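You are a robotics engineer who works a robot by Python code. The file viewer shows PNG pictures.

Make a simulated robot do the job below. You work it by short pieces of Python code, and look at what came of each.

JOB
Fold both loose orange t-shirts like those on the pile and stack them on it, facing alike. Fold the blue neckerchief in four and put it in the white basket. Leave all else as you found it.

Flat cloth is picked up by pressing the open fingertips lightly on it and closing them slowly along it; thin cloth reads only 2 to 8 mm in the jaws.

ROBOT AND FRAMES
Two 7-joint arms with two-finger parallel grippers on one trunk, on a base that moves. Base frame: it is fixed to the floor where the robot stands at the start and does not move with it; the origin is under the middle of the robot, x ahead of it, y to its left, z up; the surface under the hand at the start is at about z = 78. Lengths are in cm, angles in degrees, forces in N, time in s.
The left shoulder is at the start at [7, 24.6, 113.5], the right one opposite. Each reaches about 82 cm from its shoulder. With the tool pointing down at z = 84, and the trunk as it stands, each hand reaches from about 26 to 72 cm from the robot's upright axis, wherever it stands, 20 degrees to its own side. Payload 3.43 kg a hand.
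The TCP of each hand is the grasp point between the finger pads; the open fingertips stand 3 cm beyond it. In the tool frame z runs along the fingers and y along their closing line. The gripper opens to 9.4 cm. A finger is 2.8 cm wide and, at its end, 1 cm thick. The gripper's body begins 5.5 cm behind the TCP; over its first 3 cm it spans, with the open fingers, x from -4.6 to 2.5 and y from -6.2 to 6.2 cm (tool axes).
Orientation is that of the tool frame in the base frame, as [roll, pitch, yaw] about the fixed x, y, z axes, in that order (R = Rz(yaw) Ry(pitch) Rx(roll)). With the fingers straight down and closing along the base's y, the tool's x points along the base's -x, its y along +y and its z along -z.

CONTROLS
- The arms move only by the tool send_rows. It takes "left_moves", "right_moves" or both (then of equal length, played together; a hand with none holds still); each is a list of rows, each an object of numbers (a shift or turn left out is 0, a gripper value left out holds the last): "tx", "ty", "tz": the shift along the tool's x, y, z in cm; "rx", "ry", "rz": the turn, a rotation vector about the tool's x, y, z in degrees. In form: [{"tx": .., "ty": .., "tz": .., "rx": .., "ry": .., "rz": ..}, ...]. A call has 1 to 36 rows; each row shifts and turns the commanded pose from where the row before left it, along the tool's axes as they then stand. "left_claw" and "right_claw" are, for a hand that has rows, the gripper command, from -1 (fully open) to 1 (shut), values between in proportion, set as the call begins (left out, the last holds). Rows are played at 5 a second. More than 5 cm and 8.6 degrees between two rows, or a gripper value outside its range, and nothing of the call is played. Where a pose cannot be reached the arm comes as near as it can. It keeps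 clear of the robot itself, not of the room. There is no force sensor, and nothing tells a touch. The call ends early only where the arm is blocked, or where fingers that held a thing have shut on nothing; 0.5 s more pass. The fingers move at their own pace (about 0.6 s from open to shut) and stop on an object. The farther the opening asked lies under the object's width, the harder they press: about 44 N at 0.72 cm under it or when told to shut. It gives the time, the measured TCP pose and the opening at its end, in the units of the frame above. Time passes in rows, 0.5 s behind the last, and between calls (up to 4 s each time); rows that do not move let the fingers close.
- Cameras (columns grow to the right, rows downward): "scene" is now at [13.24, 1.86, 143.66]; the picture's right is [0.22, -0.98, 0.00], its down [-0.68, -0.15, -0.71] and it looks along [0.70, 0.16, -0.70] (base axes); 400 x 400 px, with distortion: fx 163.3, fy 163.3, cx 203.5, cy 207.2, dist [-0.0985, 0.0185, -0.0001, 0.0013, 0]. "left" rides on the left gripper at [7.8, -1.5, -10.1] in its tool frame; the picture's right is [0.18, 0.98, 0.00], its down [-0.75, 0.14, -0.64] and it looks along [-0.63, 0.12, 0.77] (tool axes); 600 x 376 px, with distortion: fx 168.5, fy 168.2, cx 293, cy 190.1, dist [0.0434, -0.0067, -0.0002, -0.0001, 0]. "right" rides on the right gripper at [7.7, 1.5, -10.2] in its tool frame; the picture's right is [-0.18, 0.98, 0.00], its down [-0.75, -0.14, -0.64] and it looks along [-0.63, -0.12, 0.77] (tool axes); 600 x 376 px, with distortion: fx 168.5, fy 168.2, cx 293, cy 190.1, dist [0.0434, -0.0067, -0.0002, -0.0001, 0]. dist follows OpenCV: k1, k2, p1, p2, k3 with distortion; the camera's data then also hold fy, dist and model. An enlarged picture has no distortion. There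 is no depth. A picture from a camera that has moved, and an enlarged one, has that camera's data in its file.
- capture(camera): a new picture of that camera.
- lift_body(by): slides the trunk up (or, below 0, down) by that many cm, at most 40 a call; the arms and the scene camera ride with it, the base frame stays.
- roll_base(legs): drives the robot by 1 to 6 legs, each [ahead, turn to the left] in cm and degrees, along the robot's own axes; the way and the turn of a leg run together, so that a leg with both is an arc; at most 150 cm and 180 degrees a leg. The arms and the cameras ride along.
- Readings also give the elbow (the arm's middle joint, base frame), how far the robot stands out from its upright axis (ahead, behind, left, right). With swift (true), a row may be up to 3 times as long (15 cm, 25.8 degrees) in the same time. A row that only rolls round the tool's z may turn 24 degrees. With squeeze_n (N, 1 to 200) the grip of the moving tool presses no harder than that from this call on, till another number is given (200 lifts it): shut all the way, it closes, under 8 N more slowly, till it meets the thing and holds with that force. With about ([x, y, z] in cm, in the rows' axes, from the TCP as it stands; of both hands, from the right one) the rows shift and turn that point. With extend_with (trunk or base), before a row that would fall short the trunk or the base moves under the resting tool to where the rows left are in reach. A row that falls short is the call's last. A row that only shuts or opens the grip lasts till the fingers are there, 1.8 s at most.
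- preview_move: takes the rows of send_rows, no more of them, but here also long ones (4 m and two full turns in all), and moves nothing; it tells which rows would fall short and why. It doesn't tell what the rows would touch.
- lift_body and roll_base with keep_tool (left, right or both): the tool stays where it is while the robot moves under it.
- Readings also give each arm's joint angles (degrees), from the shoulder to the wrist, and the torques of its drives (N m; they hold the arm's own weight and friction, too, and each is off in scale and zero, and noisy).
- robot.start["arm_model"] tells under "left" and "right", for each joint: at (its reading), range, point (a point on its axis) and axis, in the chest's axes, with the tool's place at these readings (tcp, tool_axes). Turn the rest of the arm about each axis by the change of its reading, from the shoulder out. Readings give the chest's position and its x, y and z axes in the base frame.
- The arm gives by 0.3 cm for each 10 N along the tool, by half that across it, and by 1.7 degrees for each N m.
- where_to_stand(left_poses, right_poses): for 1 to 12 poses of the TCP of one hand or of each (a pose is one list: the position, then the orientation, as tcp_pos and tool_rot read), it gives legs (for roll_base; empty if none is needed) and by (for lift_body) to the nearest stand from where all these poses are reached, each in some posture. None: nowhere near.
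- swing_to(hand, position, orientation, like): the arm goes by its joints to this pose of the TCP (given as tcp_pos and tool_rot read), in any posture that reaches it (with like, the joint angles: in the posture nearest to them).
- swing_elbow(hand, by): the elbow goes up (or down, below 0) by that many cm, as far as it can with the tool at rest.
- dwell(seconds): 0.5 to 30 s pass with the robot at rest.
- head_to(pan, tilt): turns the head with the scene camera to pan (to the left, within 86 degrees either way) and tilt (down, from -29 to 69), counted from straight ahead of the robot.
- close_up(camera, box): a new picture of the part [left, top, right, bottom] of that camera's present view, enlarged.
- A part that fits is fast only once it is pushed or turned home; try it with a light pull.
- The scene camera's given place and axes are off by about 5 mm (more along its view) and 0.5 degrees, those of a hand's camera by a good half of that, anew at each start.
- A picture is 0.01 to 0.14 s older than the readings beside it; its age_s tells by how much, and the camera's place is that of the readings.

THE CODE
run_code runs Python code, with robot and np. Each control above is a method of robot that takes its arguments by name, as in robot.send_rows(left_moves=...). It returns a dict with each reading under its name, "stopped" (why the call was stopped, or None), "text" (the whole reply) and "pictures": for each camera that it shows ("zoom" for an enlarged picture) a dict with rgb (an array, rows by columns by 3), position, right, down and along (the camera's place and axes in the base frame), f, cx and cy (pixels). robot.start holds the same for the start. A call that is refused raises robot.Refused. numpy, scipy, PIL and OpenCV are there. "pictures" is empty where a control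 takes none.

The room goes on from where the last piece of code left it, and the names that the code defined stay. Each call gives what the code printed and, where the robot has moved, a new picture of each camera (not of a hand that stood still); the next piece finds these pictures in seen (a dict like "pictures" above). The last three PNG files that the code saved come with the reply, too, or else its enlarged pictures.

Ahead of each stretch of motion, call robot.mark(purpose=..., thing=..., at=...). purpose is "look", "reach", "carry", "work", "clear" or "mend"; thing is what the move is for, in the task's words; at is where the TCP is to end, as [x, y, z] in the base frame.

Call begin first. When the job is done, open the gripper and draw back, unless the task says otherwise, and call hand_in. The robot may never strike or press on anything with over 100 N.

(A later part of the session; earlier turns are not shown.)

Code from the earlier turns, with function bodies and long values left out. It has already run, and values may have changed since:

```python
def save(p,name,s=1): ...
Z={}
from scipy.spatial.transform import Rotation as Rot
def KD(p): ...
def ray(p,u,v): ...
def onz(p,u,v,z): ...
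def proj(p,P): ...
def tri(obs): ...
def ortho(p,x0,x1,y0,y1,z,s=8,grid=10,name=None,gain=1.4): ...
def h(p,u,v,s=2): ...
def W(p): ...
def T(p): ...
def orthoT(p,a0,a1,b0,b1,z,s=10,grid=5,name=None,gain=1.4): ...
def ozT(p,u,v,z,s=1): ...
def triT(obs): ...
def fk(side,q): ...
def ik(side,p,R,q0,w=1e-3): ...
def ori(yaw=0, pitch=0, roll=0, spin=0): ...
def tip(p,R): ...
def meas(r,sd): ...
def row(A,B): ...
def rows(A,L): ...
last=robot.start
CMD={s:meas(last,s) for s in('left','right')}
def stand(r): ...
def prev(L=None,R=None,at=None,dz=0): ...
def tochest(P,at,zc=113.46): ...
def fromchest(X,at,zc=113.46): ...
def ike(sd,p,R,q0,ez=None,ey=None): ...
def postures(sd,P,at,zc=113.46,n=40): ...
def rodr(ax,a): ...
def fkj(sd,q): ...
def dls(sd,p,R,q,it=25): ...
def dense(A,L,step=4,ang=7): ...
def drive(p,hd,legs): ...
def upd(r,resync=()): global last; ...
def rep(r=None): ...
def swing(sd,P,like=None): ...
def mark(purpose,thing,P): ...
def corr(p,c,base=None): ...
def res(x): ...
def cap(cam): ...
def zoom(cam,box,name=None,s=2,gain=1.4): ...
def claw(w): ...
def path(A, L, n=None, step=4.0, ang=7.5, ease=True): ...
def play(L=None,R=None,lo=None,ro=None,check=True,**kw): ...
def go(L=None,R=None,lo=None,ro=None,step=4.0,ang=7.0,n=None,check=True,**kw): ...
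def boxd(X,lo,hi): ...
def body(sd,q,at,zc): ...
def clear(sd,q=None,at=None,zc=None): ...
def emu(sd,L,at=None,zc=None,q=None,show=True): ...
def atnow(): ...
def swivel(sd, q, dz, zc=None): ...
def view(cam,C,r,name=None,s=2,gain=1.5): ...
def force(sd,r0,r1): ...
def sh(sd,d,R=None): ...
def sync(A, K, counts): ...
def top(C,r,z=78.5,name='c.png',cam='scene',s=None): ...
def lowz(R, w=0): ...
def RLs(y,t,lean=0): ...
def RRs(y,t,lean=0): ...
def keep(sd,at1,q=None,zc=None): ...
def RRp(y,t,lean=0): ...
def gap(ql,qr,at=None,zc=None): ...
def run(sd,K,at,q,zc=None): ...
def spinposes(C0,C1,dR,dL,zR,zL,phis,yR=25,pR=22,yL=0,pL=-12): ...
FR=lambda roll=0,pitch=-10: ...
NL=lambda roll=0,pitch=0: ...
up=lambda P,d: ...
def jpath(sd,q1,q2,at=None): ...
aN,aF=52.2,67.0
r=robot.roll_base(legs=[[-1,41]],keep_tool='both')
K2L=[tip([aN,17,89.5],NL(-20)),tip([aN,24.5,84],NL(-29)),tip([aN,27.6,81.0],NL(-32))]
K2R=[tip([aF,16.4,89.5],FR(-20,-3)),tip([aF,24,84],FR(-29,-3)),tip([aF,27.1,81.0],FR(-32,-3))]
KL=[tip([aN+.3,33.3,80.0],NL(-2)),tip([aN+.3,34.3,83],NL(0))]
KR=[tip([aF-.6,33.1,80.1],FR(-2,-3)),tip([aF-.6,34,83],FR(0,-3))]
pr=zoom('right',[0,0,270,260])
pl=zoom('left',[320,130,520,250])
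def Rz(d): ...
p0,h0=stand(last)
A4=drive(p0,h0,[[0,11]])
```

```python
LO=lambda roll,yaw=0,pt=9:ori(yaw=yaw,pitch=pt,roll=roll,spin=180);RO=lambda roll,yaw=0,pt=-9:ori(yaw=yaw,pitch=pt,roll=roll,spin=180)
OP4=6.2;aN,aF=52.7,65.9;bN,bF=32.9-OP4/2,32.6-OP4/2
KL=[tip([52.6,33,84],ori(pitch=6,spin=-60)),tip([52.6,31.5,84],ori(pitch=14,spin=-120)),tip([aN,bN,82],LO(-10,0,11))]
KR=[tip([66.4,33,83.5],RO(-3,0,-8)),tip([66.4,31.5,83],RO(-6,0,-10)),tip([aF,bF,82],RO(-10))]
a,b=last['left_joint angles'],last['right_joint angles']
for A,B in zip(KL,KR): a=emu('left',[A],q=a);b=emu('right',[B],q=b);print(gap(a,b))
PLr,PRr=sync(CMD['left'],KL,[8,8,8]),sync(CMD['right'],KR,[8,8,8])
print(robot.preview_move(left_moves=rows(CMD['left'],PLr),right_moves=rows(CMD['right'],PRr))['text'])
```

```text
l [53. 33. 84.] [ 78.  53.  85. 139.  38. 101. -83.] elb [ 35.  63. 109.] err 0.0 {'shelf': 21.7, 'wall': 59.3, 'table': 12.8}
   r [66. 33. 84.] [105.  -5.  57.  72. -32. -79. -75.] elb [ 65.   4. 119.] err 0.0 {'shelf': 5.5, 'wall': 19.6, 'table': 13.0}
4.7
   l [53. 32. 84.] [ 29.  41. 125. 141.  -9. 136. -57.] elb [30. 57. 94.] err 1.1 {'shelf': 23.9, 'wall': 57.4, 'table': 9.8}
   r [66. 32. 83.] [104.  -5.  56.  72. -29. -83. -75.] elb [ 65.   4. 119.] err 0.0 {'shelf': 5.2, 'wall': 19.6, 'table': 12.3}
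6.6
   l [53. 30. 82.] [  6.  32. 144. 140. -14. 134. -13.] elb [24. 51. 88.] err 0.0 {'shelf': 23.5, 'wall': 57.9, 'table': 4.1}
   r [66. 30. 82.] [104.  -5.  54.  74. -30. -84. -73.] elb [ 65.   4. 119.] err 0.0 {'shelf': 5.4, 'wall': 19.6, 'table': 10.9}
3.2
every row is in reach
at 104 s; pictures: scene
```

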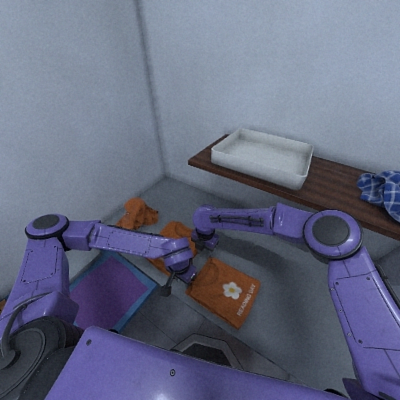

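```python
at=atnow();Pp=tip([aN,bN+1,83.5],LO(-10,0,11))
q2,e=ike('left',*tochest(Pp,at),np.array([75,55,80,138,40,85,38.]),ez=-3);print(q2,e)
qr=emu('right',[tip([66.4,bF+1,83.3],RO(-10))])
q1=np.array(last['left_joint angles']);jpath('left',q1,q2);print([gap(q1+(q2-q1)*s,qr) for s in np.linspace(0,1,9)])
mark('reach','folded orange t-shirt',tip([aF,bF,78.5],RO(-10)))
go(None,[tip([66.4,bF+1,83.3],RO(-10))],ro=OP4,n=3)
swing('left',Pp,q2);rep()
go([tip([aN,bN,80.8],LO(-10))],[tip([aF,bF,80.8],RO(-10))],lo=OP4,n=4);rep()
Z['l']=view('left',[aN,bN,79],7,'a.png');Z['r']=view('right',[aF,bF,79],7,'b.png');
```

```text
[ 82.36  57.77  77.69 141.62  43.41  80.66  43.5 ] 4.0082833902874436e-07
   r [66. 30. 83.] [105.  -6.  55.  71. -27. -87. -73.] elb [ 65.   4. 119.] err 0.0 {'shelf': 5.5, 'wall': 19.6, 'table': 12.2}
    [52.8 34.7 83. ] [ 0. -0. -1.] {'shelf': 21.6, 'wall': 63.4, 'table': 12.7}
    [52.9 34.1 83. ] [ 0.02 -0.04 -1.  ] {'shelf': 22.3, 'wall': 63.6, 'table': 12.5}
    [52.9 33.5 83. ] [ 0.04 -0.07 -1.  ] {'shelf': 23.0, 'wall': 60.5, 'table': 12.3}
    [52.9 32.8 83. ] [ 0.06 -0.11 -0.99] {'shelf': 23.6, 'wall': 59.2, 'table': 12.2}
    [52.8 32.2 83.1] [ 0.08 -0.15 -0.99] {'shelf': 24.3, 'wall': 60.0, 'table': 12.3}
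    [52.8 31.5 83.3] [ 0.1  -0.19 -0.98] {'shelf': 23.3, 'wall': 62.6, 'table': 12.4}
    [52.7 30.8 83.5] [ 0.12 -0.23 -0.97] {'shelf': 22.9, 'wall': 61.6, 'table': 12.1}
[5.9, 5.2, 4.6, 4.1, 4.3, 5.2, 4.7, 3.5, 3.7]
l tip [52.74 30.84 83.5 ] d [0. 0. 0.] ang 0.0 op 2.98 q [ 84.  58.  76. 141.  45.  79.  43.] elb [ 32.  63. 111.] tq [12.68, 1.3, 4.96, 3.69]
r tip [66.42 30.54 83.33] d [0.01 0.03 0.03] ang 0.2 op 6.19 q [104.  -7.  55.  69. -27. -88. -74.] elb [ 64.   4. 119.] tq [16.88, 2.03, 5.31, -4.31]
t 108.5 stand (array([25.34, 10.46]), np.float64(19.7)) zc 113.45 out [58.0, 27.0, 54.0, 31.0] stopped None
l tip [52.68 29.77 80.82] d [-0.04 -0.04  0.02] ang 0.4 op 6.17 q [ 82.  54.  74. 138.  42.  78.  46.] elb [ 34.  62. 110.] tq [12.34, 1.33, 5.37, 4.45]
r tip [65.91 29.48 80.8 ] d [ 0.01 -0.02  0.  ] ang 0.2 op 6.19 q [102.  -6.  54.  72. -31. -84. -74.] elb [ 65.   4. 118.] tq [16.8, 1.13, 5.33, -4.23]
t 109.8 stand (array([25.34, 10.46]), np.float64(19.7)) zc 113.48 out [57.0, 27.0, 53.0, 31.0] stopped None
at 110 s; pictures: scene, right, left, a.png, b.png
```

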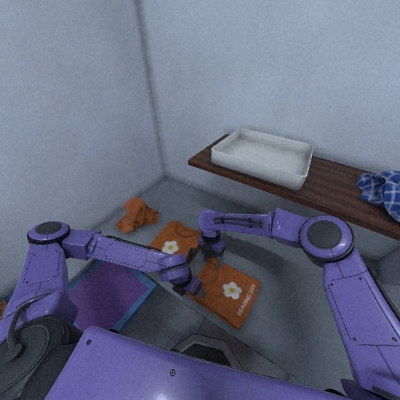

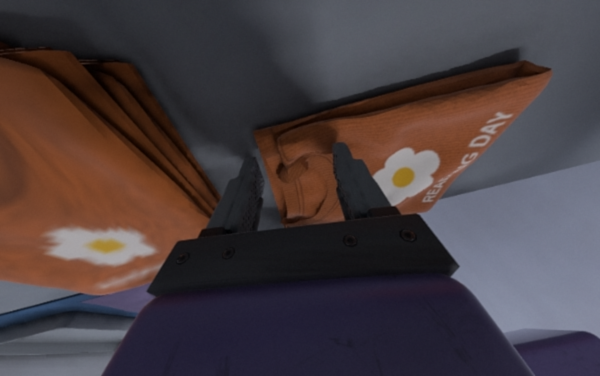

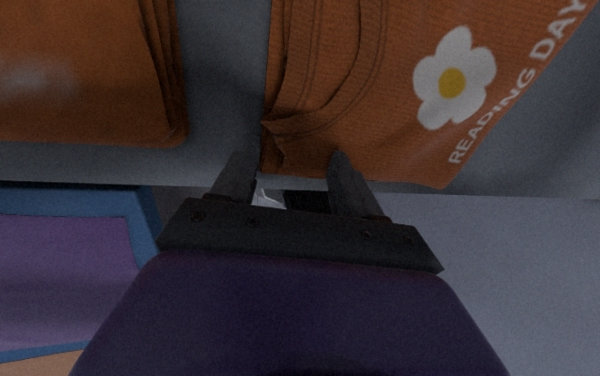

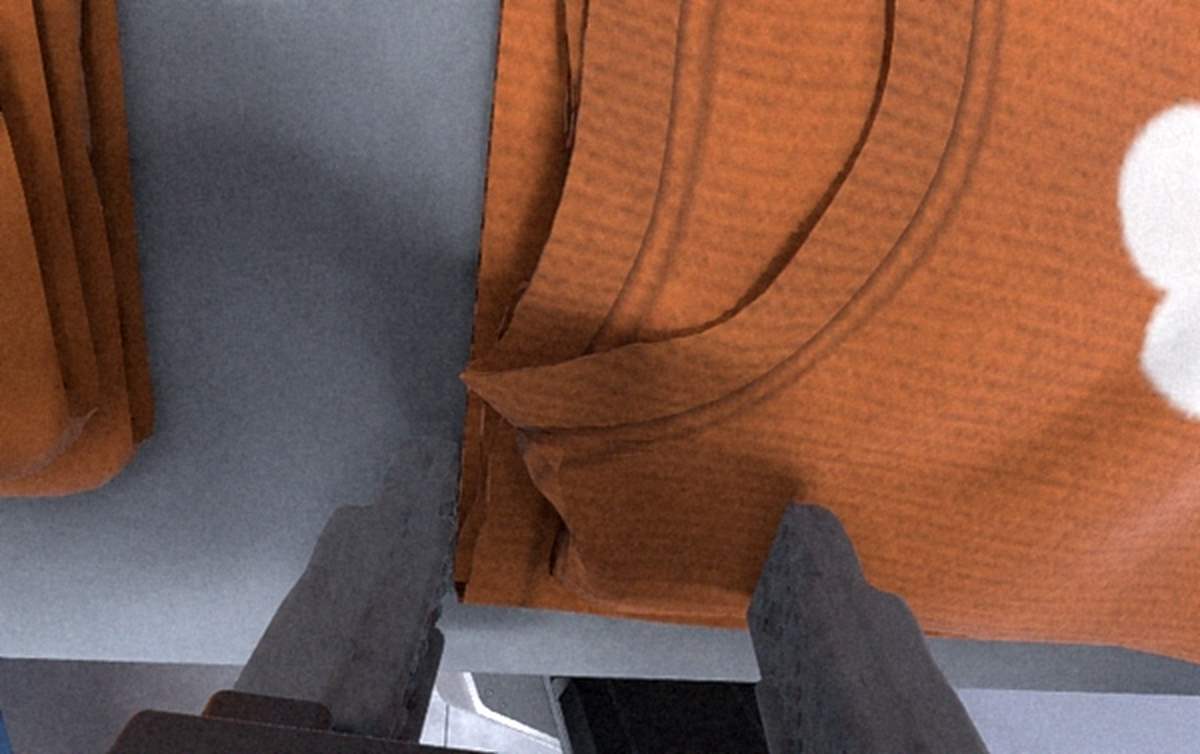

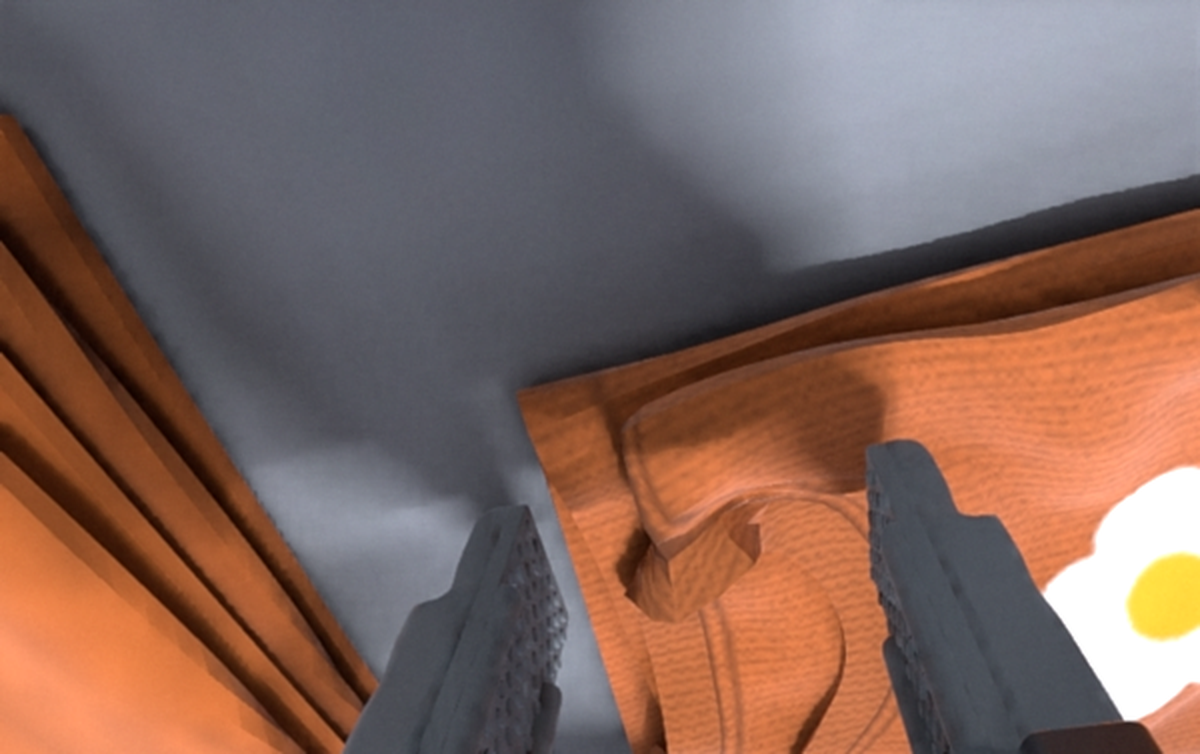

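```python
print(ozT(Z['l'],463,470,78.3,2),ozT(Z['l'],455,585,78.3,2),ozT(Z['r'],540,470,78.4,2),ozT(Z['r'],517,391,78.4,2),ozT(Z['r'],622,745,78.3,2))
def scoop(inner,w,roll,Rf,press=.15,z0=78.0):
    # pose with the inner finger's face at 'inner' (table a,b), outer fingertip on the table
    R=Rf(roll);y=R[:,1]*(1 if R[2,1]<0 else -1)     # closing axis, pointing to the lower (outer) finger
    c=np.array(inner,float)+y[:2]*w/2
    return tip([*c,z0+1.4*abs(R[2,0])+(w/2+.6)*abs(R[2,1])-press],R)
iN,iF=[aN,26.7],[aF,26.4]
go([scoop(iN,6.2,-8.5,LO)],[scoop(iF,6.2,-8.5,RO)],n=3);rep()
mark('work','folded orange t-shirt',CMD['right'])
for w,ro in((5,-10.5),(3.8,-13.5)):
    go([scoop(iN,w,ro,LO)],[scoop(iF,w,ro,RO)],lo=w,ro=w,n=1)
rep()
Z['l']=view('left',[aN,bN,79],7,'a.png');Z['r']=view('right',[aF,bF,79],7,'b.png');
```

```text
[52.87 32.65 78.3 ] [50.13 32.68 78.3 ] [67.03 32.23 78.4 ] [68.81 32.13 78.4 ] [56.82 32.79 78.3 ]
l tip [52.74 29.69 78.94] d [-0.05 -0.08  0.33] ang 0.4 op 6.17 q [ 80.  52.  72. 136.  39.  78.  47.] elb [ 35.  62. 109.] tq [10.17, 0.92, 2.51, 3.31]
r tip [65.81 29.45 78.79] d [-0.02 -0.02  0.18] ang 0.3 op 6.19 q [100.  -6.  53.  71. -33. -80. -75.] elb [ 65.   4. 117.] tq [15.09, 0.89, 5.05, -2.84]
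t 110.8 stand (array([25.34, 10.46]), np.float64(19.7)) zc 113.51 out [57.0, 27.0, 53.0, 31.0] stopped None
l tip [52.7  28.72 78.87] d [-0.08  0.16  0.22] ang 0.4 op 3.78 q [ 78.  53.  73. 136.  42.  72.  46.] elb [ 34.  62. 109.] tq [9.92, -0.15, 4.61, 5.02]
r tip [65.81 28.35 78.83] d [-0.03  0.1   0.18] ang 0.3 op 3.7 q [100.  -8.  51.  70. -30. -85. -74.] elb [ 64.   5. 117.] tq [15.02, 1.47, 3.65, -3.33]
t 112.9 stand (array([25.34, 10.46]), np.float64(19.7)) zc 113.48 out [57.0, 27.0, 53.0, 31.0] stopped None
at 115 s; pictures: scene, right, left, a.png, b.png
```

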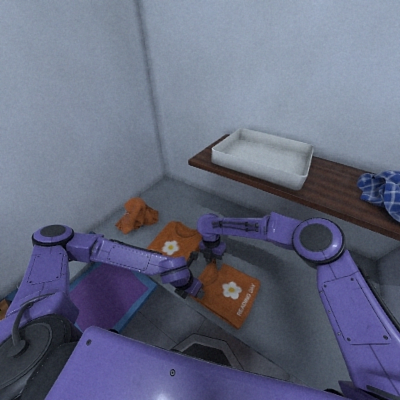

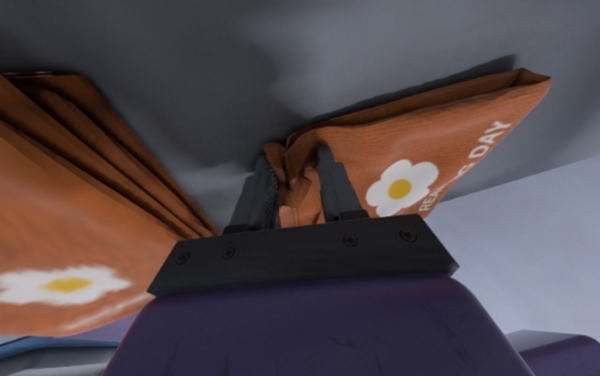

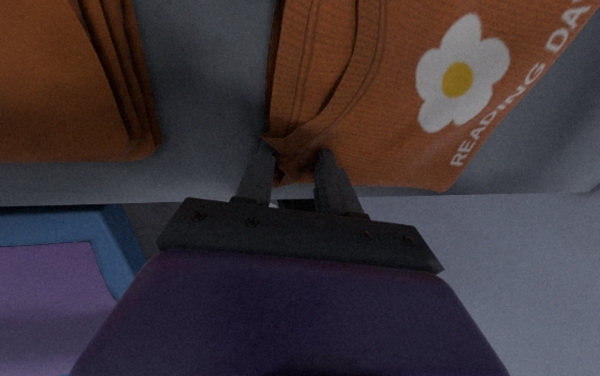

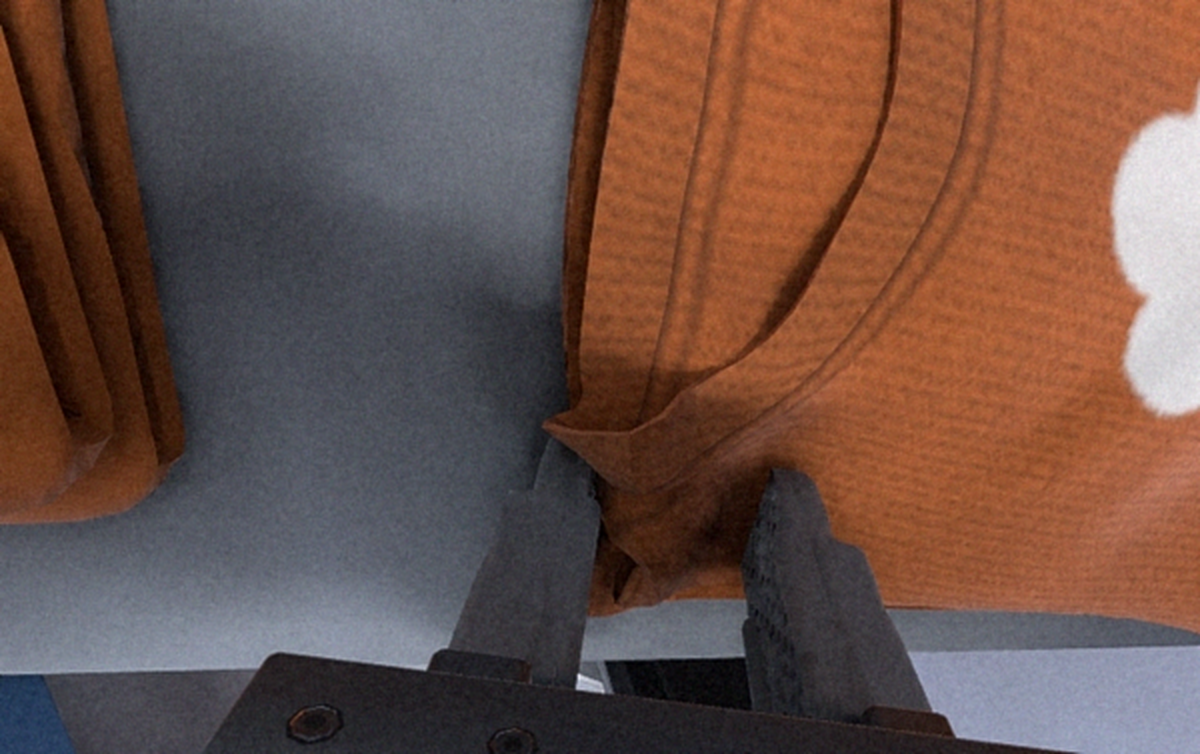

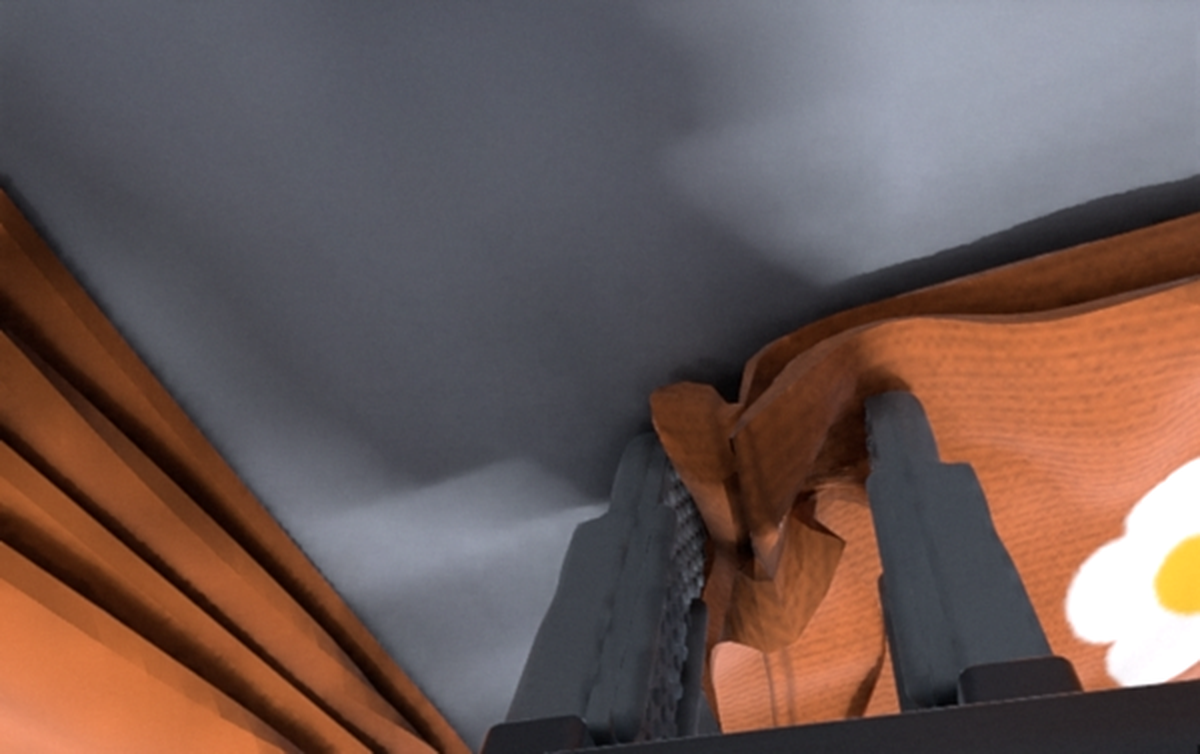

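```python
go([scoop(iN,2.6,-17,LO)],[scoop(iF,2.6,-17,RO)],lo=2.6,ro=2.6,n=1)
go([scoop(iN,1.2,-19,LO)],[scoop(iF,1.2,-19,RO)],lo=0,ro=0,n=5,squeeze_n=25);rep()
Z['l']=view('left',[aN,bN,79],7,'a.png');Z['r']=view('right',[aF,bF,79],7,'b.png');top([60,20],20,79.7);
```

```text
t: 120.3
left_tcp_pos: [54.41, 24.51, 81.73]
left_tool_rot: [163.3, -9.0, -4.8]
left_opening: 2.43
left_joint angles: [76.7, 54.5, 74.2, 135.1, 45.5, 68.6, 44.9]
left_joint torques: [11.11, 1.72, 4.93, 5.48, 0.18, -0.33, -0.03]
left_elbow: [38.2, 59.6, 108.3]
right_tcp_pos: [68.39, 23.15, 81.68]
right_tool_rot: [163.4, 8.9, -4.7]
right_opening: 2.55
right_joint angles: [99.8, -9.7, 50.3, 67.4, -27.7, -89.5, -73.1]
right_joint torques: [16.52, 0.93, 4.42, -4.18, -0.05, -0.23, -0.04]
right_elbow: [64.1, 0.2, 116.4]
left joints allow a turn about the tool's z of: [360.0, -180.0]
right joints allow a turn about the tool's z of: [100.0, -140.0]
trunk travel left (down, up): [-71.5, 12.5]
robot x, y, heading: [26.1, 8.39, 15.0]
stands out: [57.0, 27.0, 53.0, 31.0]
chest position: [25.66, 8.01, 113.46]
chest axes: [[0.9658, 0.2592, 0.0], [-0.2592, 0.9658, 0.0001], [0.0, -0.0001, 1.0]]
head pan, tilt: [12.7, 44.4]
stopped in row 1 (left hand): the held thing left the tool; the commanded pose is now the measured one
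Traceback (most recent call last):
  File "code62", line 2, in <module>
    go([scoop(iN,2.6,-17,LO)],[scoop(iF,2.6,-17,RO)],lo=2.6,ro=2.6,n=1)
    ~~^^^^^^^^^^^^^^^^^^^^^^^^^^^^^^^^^^^^^^^^^^^^^^^^^^^^^^^^^^^^^^^^^
  File "code18", line 38, in go
    return play(D.get('left'),D.get('right'),lo,ro,check,**kw)
  File "code18", line 32, in play
    print(r['text']); upd(r,list(D)); raise RuntimeError('stopped: %s %s'%(r['stopped'],bad))
                                      ^^^^^^^^^^^^^^^^^^^^^^^^^^^^^^^^^^^^^^^^^^^^^^^^^^^^^^^
RuntimeError: stopped: stopped in row 1 (left hand): the held thing left the tool; the commanded pose is now the measured one []
at 120 s; pictures: scene, right, left
```

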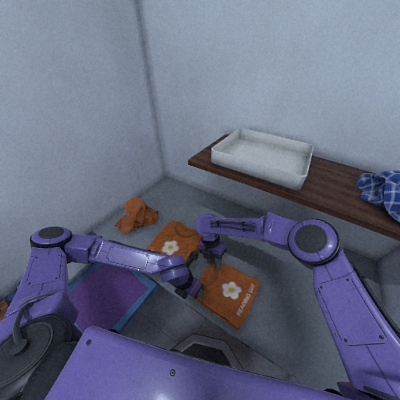

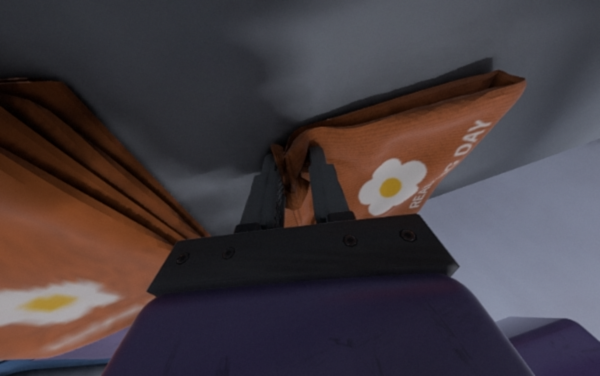

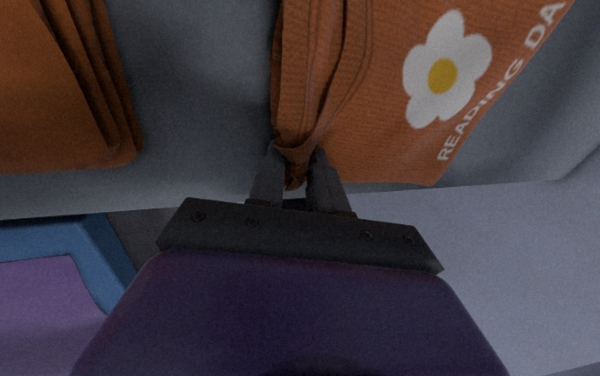

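```python
go([scoop(iN,1.2,-19,LO)],[scoop(iF,1.2,-19,RO)],lo=0,ro=0,n=5,squeeze_n=25);rep()
Z['l']=view('left',[aN,bN,79],7,'a.png');Z['r']=view('right',[aF,bF,79],7,'b.png');top([60,20],20,79.7);
```

```text
l tip [52.66 27.34 78.8 ] d [-0.09  0.07  0.34] ang 0.3 op 1.27 q [ 75.  55.  75. 135.  47.  66.  45.] elb [ 33.  62. 108.] tq [8.53, 2.16, 2.74, 3.18]
r tip [65.83 27.11 78.83] d [-0.04  0.14  0.37] ang 0.1 op 0.99 q [100. -11.  49.  66. -26. -92. -73.] elb [ 64.   6. 116.] tq [12.97, 1.11, 2.5, -3.26]
t 121.8 stand (array([25.34, 10.46]), np.float64(19.7)) zc 113.49 out [57.0, 27.0, 54.0, 31.0] stopped None
at 125 s; pictures: scene, right, left, a.png, b.png, c.png
```

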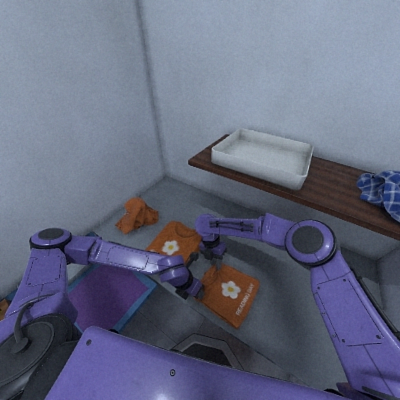

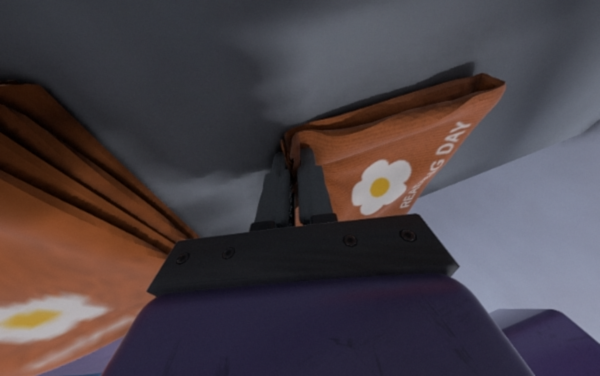

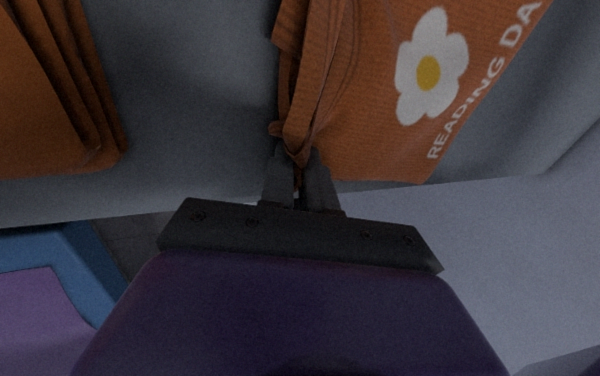

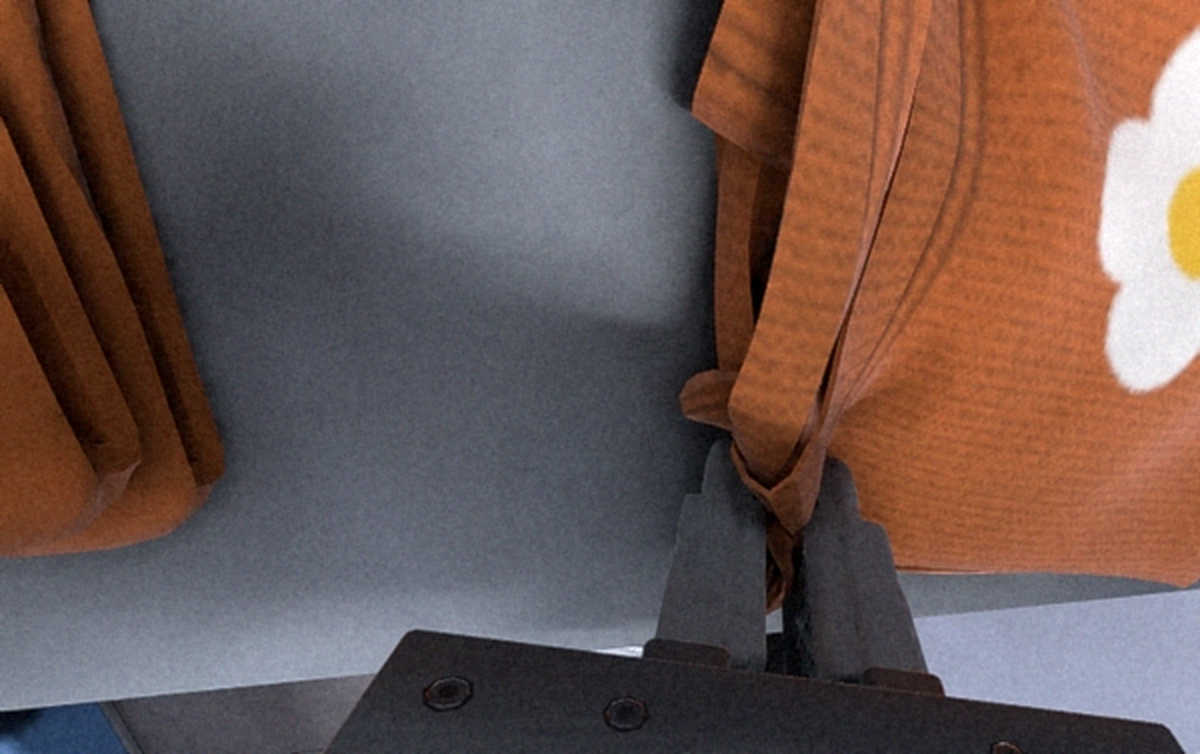

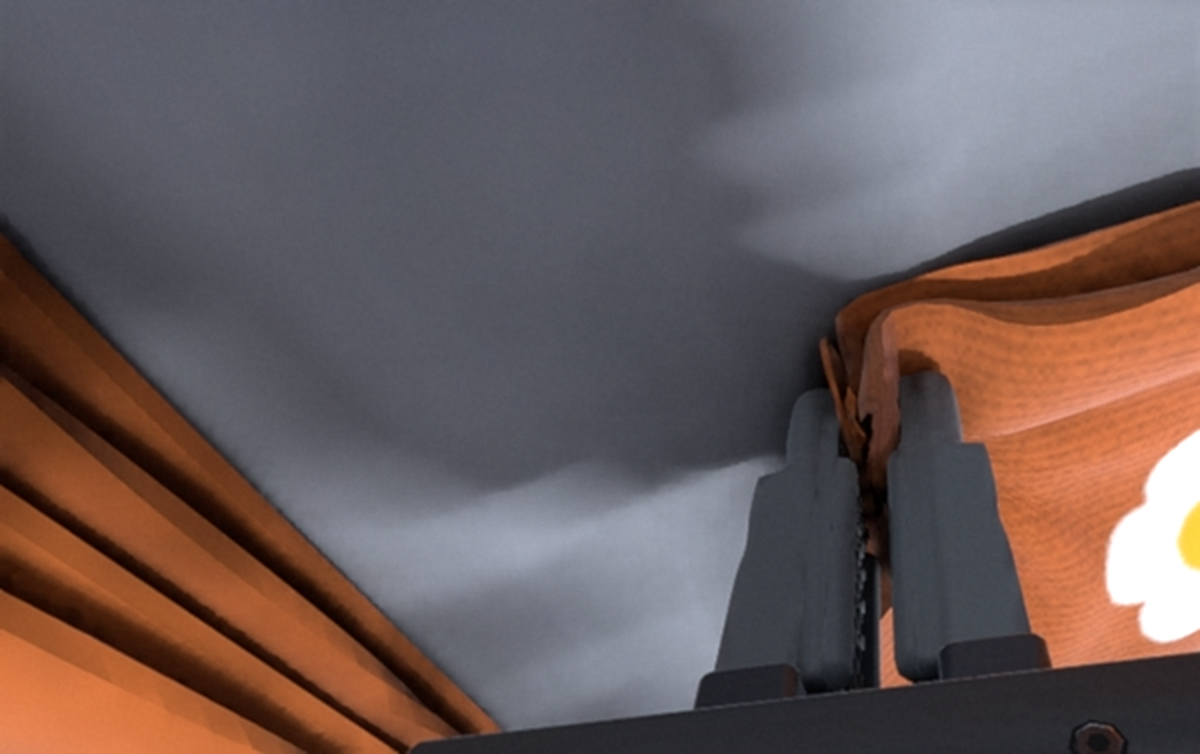

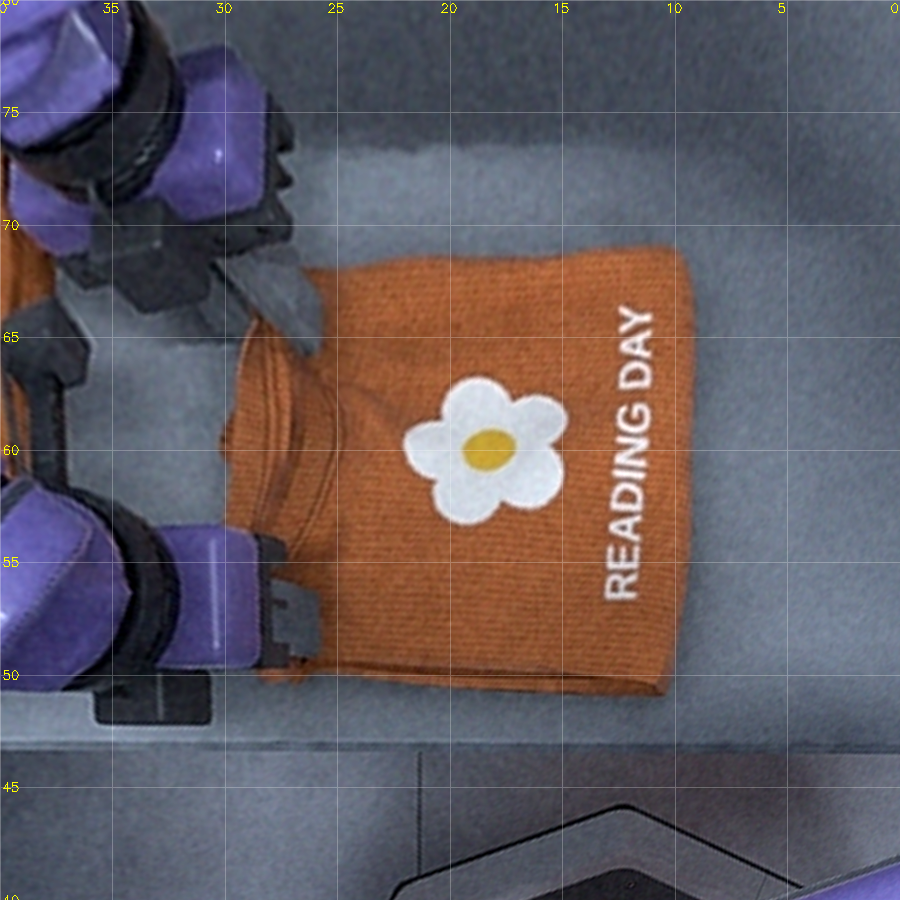

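```python
KL=[tip([aN,25.5,86],LO(-14,0,11)),tip([aN-.3,19,95],LO(-6,0,15)),tip([aN-1.2,18,102],LO(0,-8,16))]
KR=[tip([aF,25.2,86],RO(-14,0,-7)),tip([aF-.3,18.7,95],RO(-6,0,-3)),tip([aF-1.4,16,102],RO(0,-8,2))]
a,b=last['left_joint angles'],last['right_joint angles']
for A,B in zip(KL,KR): a=emu('left',[A],q=a);b=emu('right',[B],q=b);print(gap(a,b))
mark('carry','folded orange t-shirt',tip([70,42.4,83],RO(-10,-90)))
play(sync(CMD['left'],KL,[4,5,4]),sync(CMD['right'],KR,[4,5,4]));rep()
view('left',[58,17,90],14,'a.png');view('right',[58,17,90],14,'b.png');view('scene',[58,17,90],16,'c.png');
```

```text
l [53. 26. 86.] [ 82.  49.  83. 141.  47.  83.  49.] elb [ 37.  62. 110.] err 0.5 {'shelf': 21.1, 'wall': 57.0, 'table': 8.3}
   r [66. 25. 86.] [113.  -0.  53.  85. -27. -87. -70.] elb [ 65.   1. 123.] err 0.0 {'shelf': 5.5, 'wall': 19.6, 'table': 8.7}
2.1
   l [52. 19. 95.] [ 88.  26.  97. 139.  43. 110.  57.] elb [ 46.  55. 113.] err 0.4 {'shelf': 18.6, 'wall': 48.9, 'table': 15.7}
   r [66. 19. 95.] [130.  20.  55. 109. -30. -83. -68.] elb [ 64. -10. 130.] err 0.0 {'shelf': 4.7, 'wall': 19.6, 'table': 16.2}
2.6
   l [ 52.  18. 102.] [ 99.  20. 105. 135.  53. 118.  48.] elb [ 47.  52. 119.] err 0.0 {'shelf': 18.6, 'wall': 47.3, 'table': 25.5}
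   r [ 64.  16. 102.] [143.  29.  56. 119. -28. -83. -59.] elb [ 60. -16. 134.] err 0.0 {'shelf': 2.2, 'wall': 14.2, 'table': 26.2}
1.4
l tip [ 51.53  18.02 101.95] d [ 0.03  0.01 -0.04] ang 0.3 op 1.12 q [108.  22.  99. 135.  63. 107.  53.] elb [ 45.  52. 123.] tq [12.43, 1.17, 5.59, -2.7]
r tip [ 64.49  16.06 101.93] d [-0.01  0.05 -0.07] ang 0.1 op 0.87 q [142.  29.  57. 118. -28. -83. -60.] elb [ 60. -16. 134.] tq [11.57, 0.34, 5.16, -6.2]
t 128.6 stand (array([25.34, 10.46]), np.float64(19.7)) zc 113.56 out [48.0, 27.0, 40.0, 44.0] stopped None
at 131 s; pictures: scene, right, left, a.png, b.png, c.png
```

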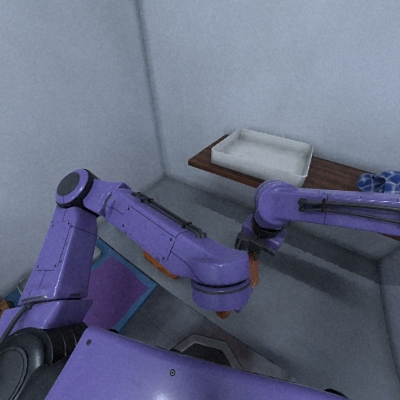

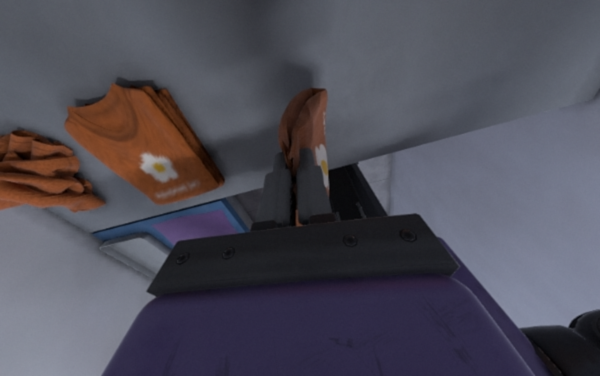

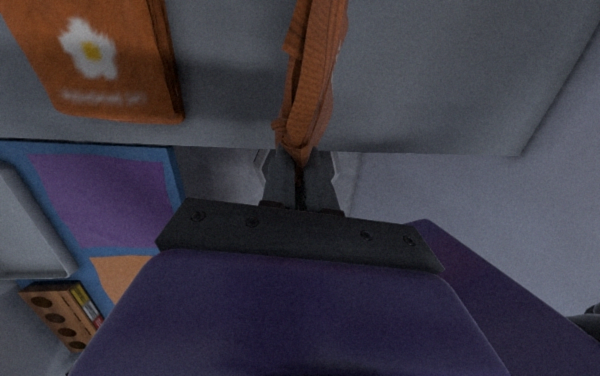

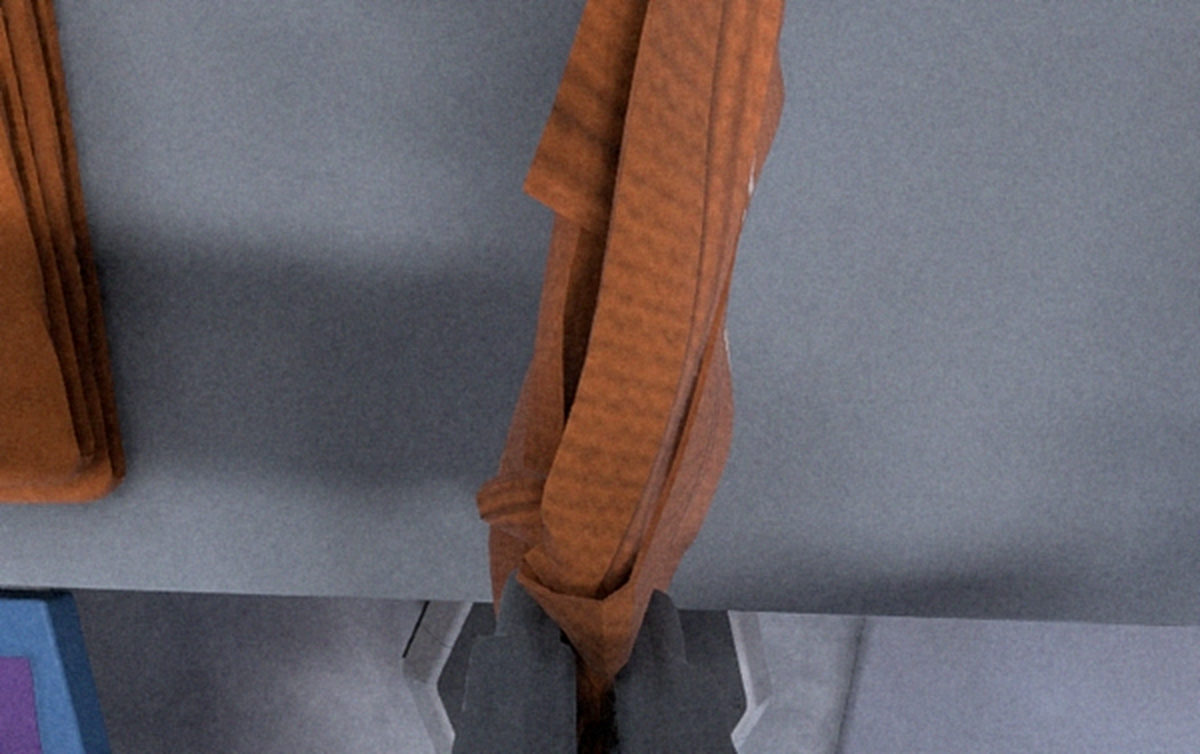

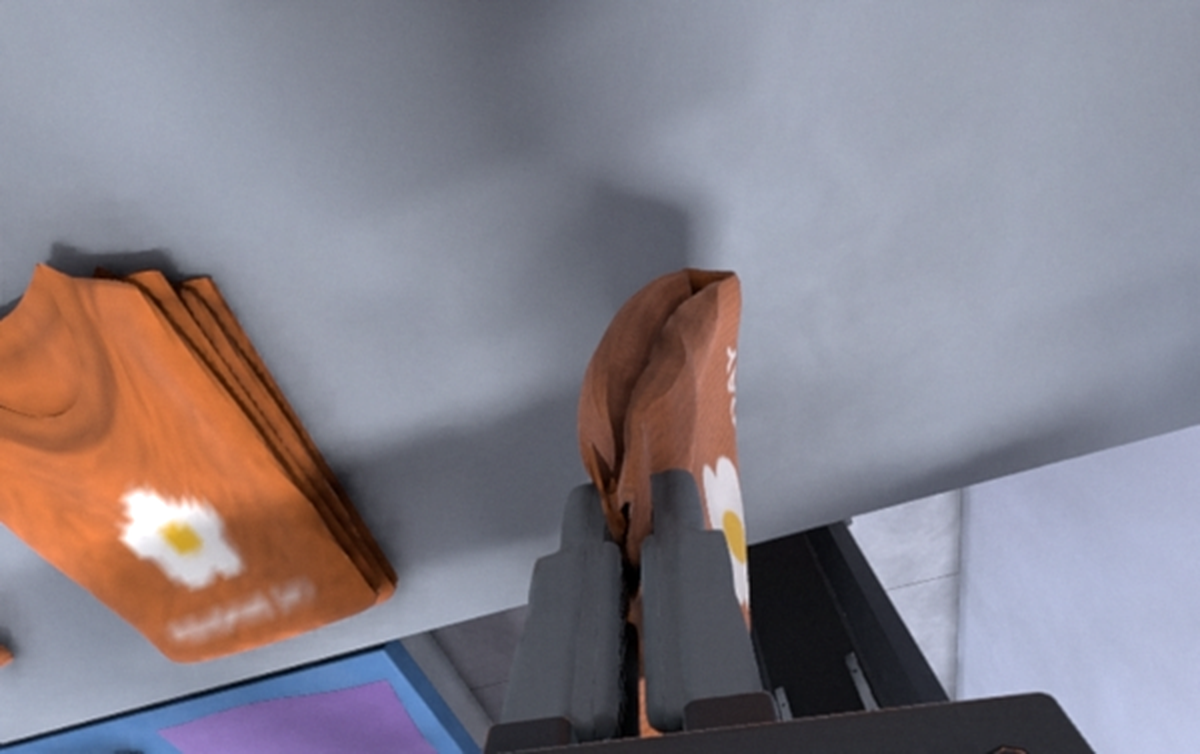

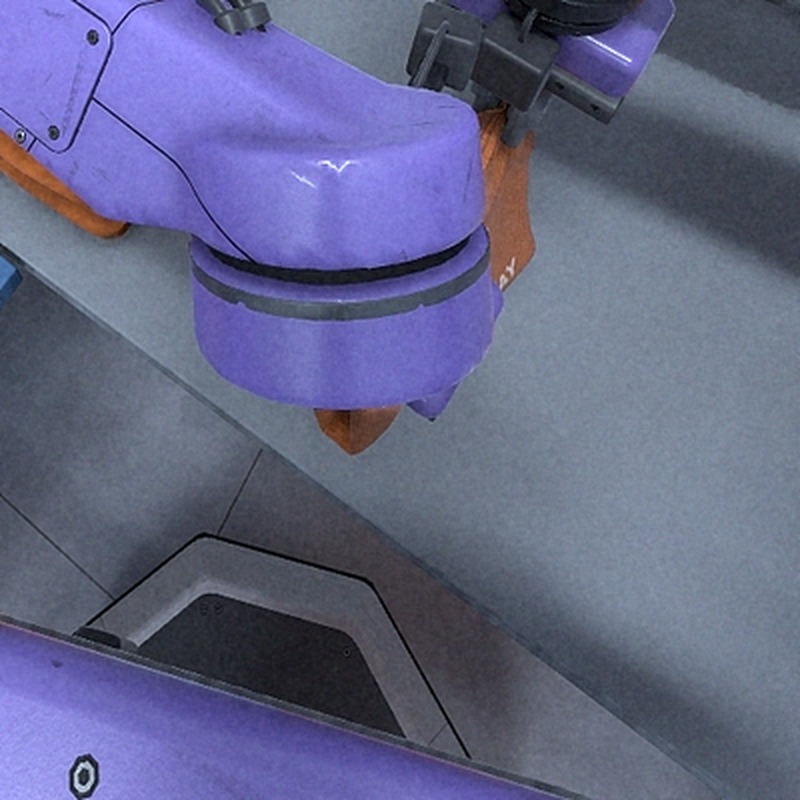

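```python
r=robot.roll_base(legs=[[0,11]]);upd(r,['left','right']);rep()
def pair(c,yaw,z,roll=0,half=6.6,pl=16,pr=2,ex=(0,0)):
    e=Rz(yaw)@[1,0,0]
    return tip([*(np.array(c)-half*e[:2]),z+ex[0]],LO(roll,yaw,pl)),tip([*(np.array(c)+half*e[:2]),z+ex[1]],RO(roll,yaw,pr))
cm=(CMD['left'][0]+3*CMD['left'][1][:,2]+CMD['right'][0]+3*CMD['right'][1][:,2])/2;print(cm)
y0=3.0
K=[pair(cm[:2]+(np.array([52.8,49])-cm[:2])*u+[3*np.sin(np.pi*u),0],y0+(-90-y0)*u,102.5) for u in np.linspace(0,1,7)[1:]]
K2=[pair([53.2,49],-90,100.2),pair([56,49],-90,97.8,-2),pair([61.3,49],-90,93.3,-5),pair([66.7,49],-90,87.5,-10,pl=14,pr=-2),pair([70.5,49],-90,82.2,-15,pl=11,pr=-6)]
a,b=last['left_joint angles'],last['right_joint angles']
for A,B in K[1::2]+K2: a=emu('left',[A],q=a);b=emu('right',[B],q=b);print(gap(a,b))
```

```text
l tip [ 49.49  22.98 101.92] d [0. 0. 0.] ang 0.0 op 1.12 q [108.  22.  99. 135.  63. 107.  53.] elb [ 37.  55. 122.] tq [11.98, 1.62, 5.71, -2.09]
r tip [ 62.58  23.53 101.93] d [0. 0. 0.] ang 0.0 op 0.87 q [142.  28.  57. 118. -28. -83. -59.] elb [ 65.  -9. 134.] tq [12.11, 0.44, 5.09, -5.98]
t 132.6 stand (array([24.86, 10.29]), np.float64(30.6)) zc 113.56 out [48.0, 27.0, 40.0, 43.0] stopped None
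[ 56.04  23.26 101.92]
   l [ 52.  35. 102.] [105.  51.  96. 134.  72.  98.  -4.] elb [ 25.  63. 119.] err 0.0 {'shelf': 19.5, 'wall': 53.6, 'table': 29.6}
   r [ 63.  29. 102.] [144.  15.  52. 105. -19. -80. -37.] elb [ 62.  -3. 136.] err 0.0 {'shelf': 4.4, 'wall': 22.4, 'table': 29.6}
1.5
   l [ 53.  46. 102.] [105.  62.  91. 119.  79. 103. -64.] elb [ 19.  64. 118.] err 0.0 {'shelf': 19.3, 'wall': 65.0, 'table': 29.6}
   r [ 60.  35. 102.] [146.  -1.  50.  94.  -7. -78. -10.] elb [ 57.   4. 136.] err 0.0 {'shelf': 5.5, 'wall': 22.6, 'table': 29.6}
1.5
   l [ 53.  56. 102.] [ 109.   61.   83.  100.   77.  117. -119.] elb [ 20.  64. 119.] err 0.0 {'shelf': 19.7, 'wall': 65.0, 'table': 29.6}
   r [ 53.  42. 102.] [144. -18.  53.  77.   4. -83.  25.] elb [ 53.  11. 134.] err 0.0 {'shelf': 12.4, 'wall': 22.6, 'table': 29.6}
1.5
   l [ 53.  56. 100.] [ 106.   61.   82.  101.   78.  113. -117.] elb [ 20.  64. 118.] err 0.0 {'shelf': 20.2, 'wall': 65.0, 'table': 29.2}
   r [ 53.  42. 100.] [142. -19.  52.  78.   2. -80.  24.] elb [ 53.  12. 134.] err 0.0 {'shelf': 17.3, 'wall': 22.6, 'table': 29.6}
1.5
   l [56. 56. 98.] [ 103.   55.   81.   94.   78.  111. -118.] elb [ 23.  63. 118.] err 0.0 {'shelf': 18.0, 'wall': 65.0, 'table': 26.7}
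   r [56. 42. 98.] [137. -17.  49.  77.  -0. -78.  20.] elb [ 55.  12. 132.] err 0.0 {'shelf': 14.7, 'wall': 22.6, 'table': 27.3}
1.5
   l [61. 56. 93.] [  98.   42.   79.   78.   78.  109. -121.] elb [ 30.  62. 116.] err 0.0 {'shelf': 13.7, 'wall': 65.0, 'table': 21.9}
   r [61. 42. 93.] [127. -15.  43.  71.  -2. -77.  13.] elb [ 59.  13. 128.] err 0.0 {'shelf': 9.3, 'wall': 22.6, 'table': 22.6}
1.5
   l [67. 56. 88.] [  92.   24.   75.   53.   77.  111. -130.] elb [ 38.  57. 114.] err 0.0 {'shelf': 10.5, 'wall': 65.0, 'table': 15.9}
   r [67. 42. 88.] [115. -10.  40.  64.  -5. -73.   3.] elb [ 63.  12. 123.] err 0.0 {'shelf': 4.0, 'wall': 22.6, 'table': 16.4}
2.0
   l [70. 56. 82.] [  85.    4.   70.   23.   77.  113. -142.] elb [ 44.  49. 110.] err 1.0 {'shelf': 10.4, 'wall': 65.0, 'table': 10.5}
   r [70. 42. 82.] [102.  -7.  40.  52.  -5. -73.  -7.] elb [ 65.  12. 117.] err 0.0 {'shelf': 3.1, 'wall': 22.6, 'table': 10.7}
1.9
at 133 s; pictures: scene, right, left
```

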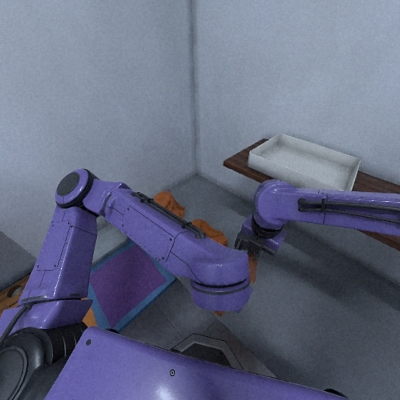

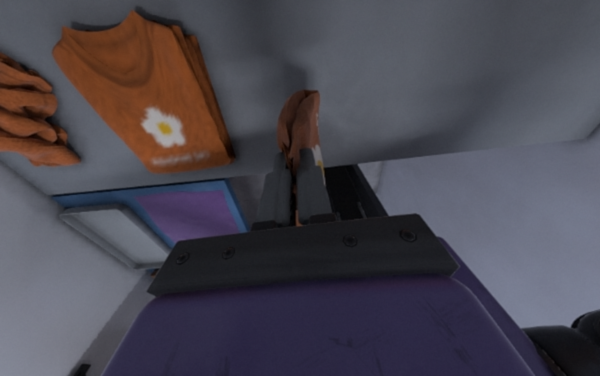

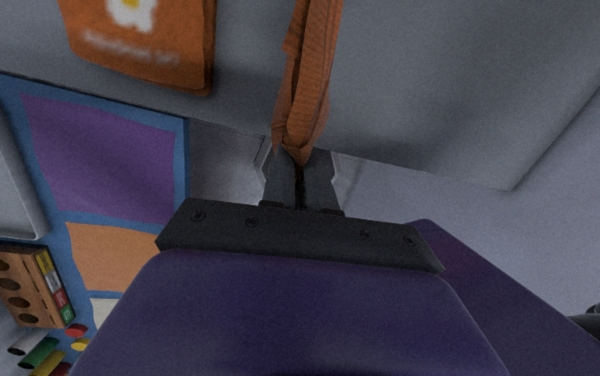

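```python
cnt=[4]*6
play(sync(CMD['left'],[k[0] for k in K],cnt),sync(CMD['right'],[k[1] for k in K],cnt));rep()
Z['l']=view('left',[57,49,84],15,'a.png');Z['r']=view('right',[57,49,84],15,'b.png');Z['s']=view('scene',[57,49,88],17,'c.png');
```

```text
l tip [ 52.76  55.49 102.5 ] d [-0.04 -0.1  -0.  ] ang 0.3 op 0.99 q [ 110.   62.   81.  100.   78.  116. -119.] elb [ 20.  63. 119.] tq [16.85, -1.48, 7.22, -0.81]
r tip [ 52.77  42.34 102.51] d [-0.02 -0.06  0.01] ang 0.3 op 0.86 q [132. -11.  66.  77. -13. -91.  39.] elb [ 58.  11. 131.] tq [13.42, 7.54, 4.38, -6.05]
t 140.8 stand (array([24.86, 10.29]), np.float64(30.6)) zc 113.58 out [55.0, 27.0, 56.0, 31.0] stopped None
at 142 s; pictures: scene, right, left, a.png, b.png, c.png
```

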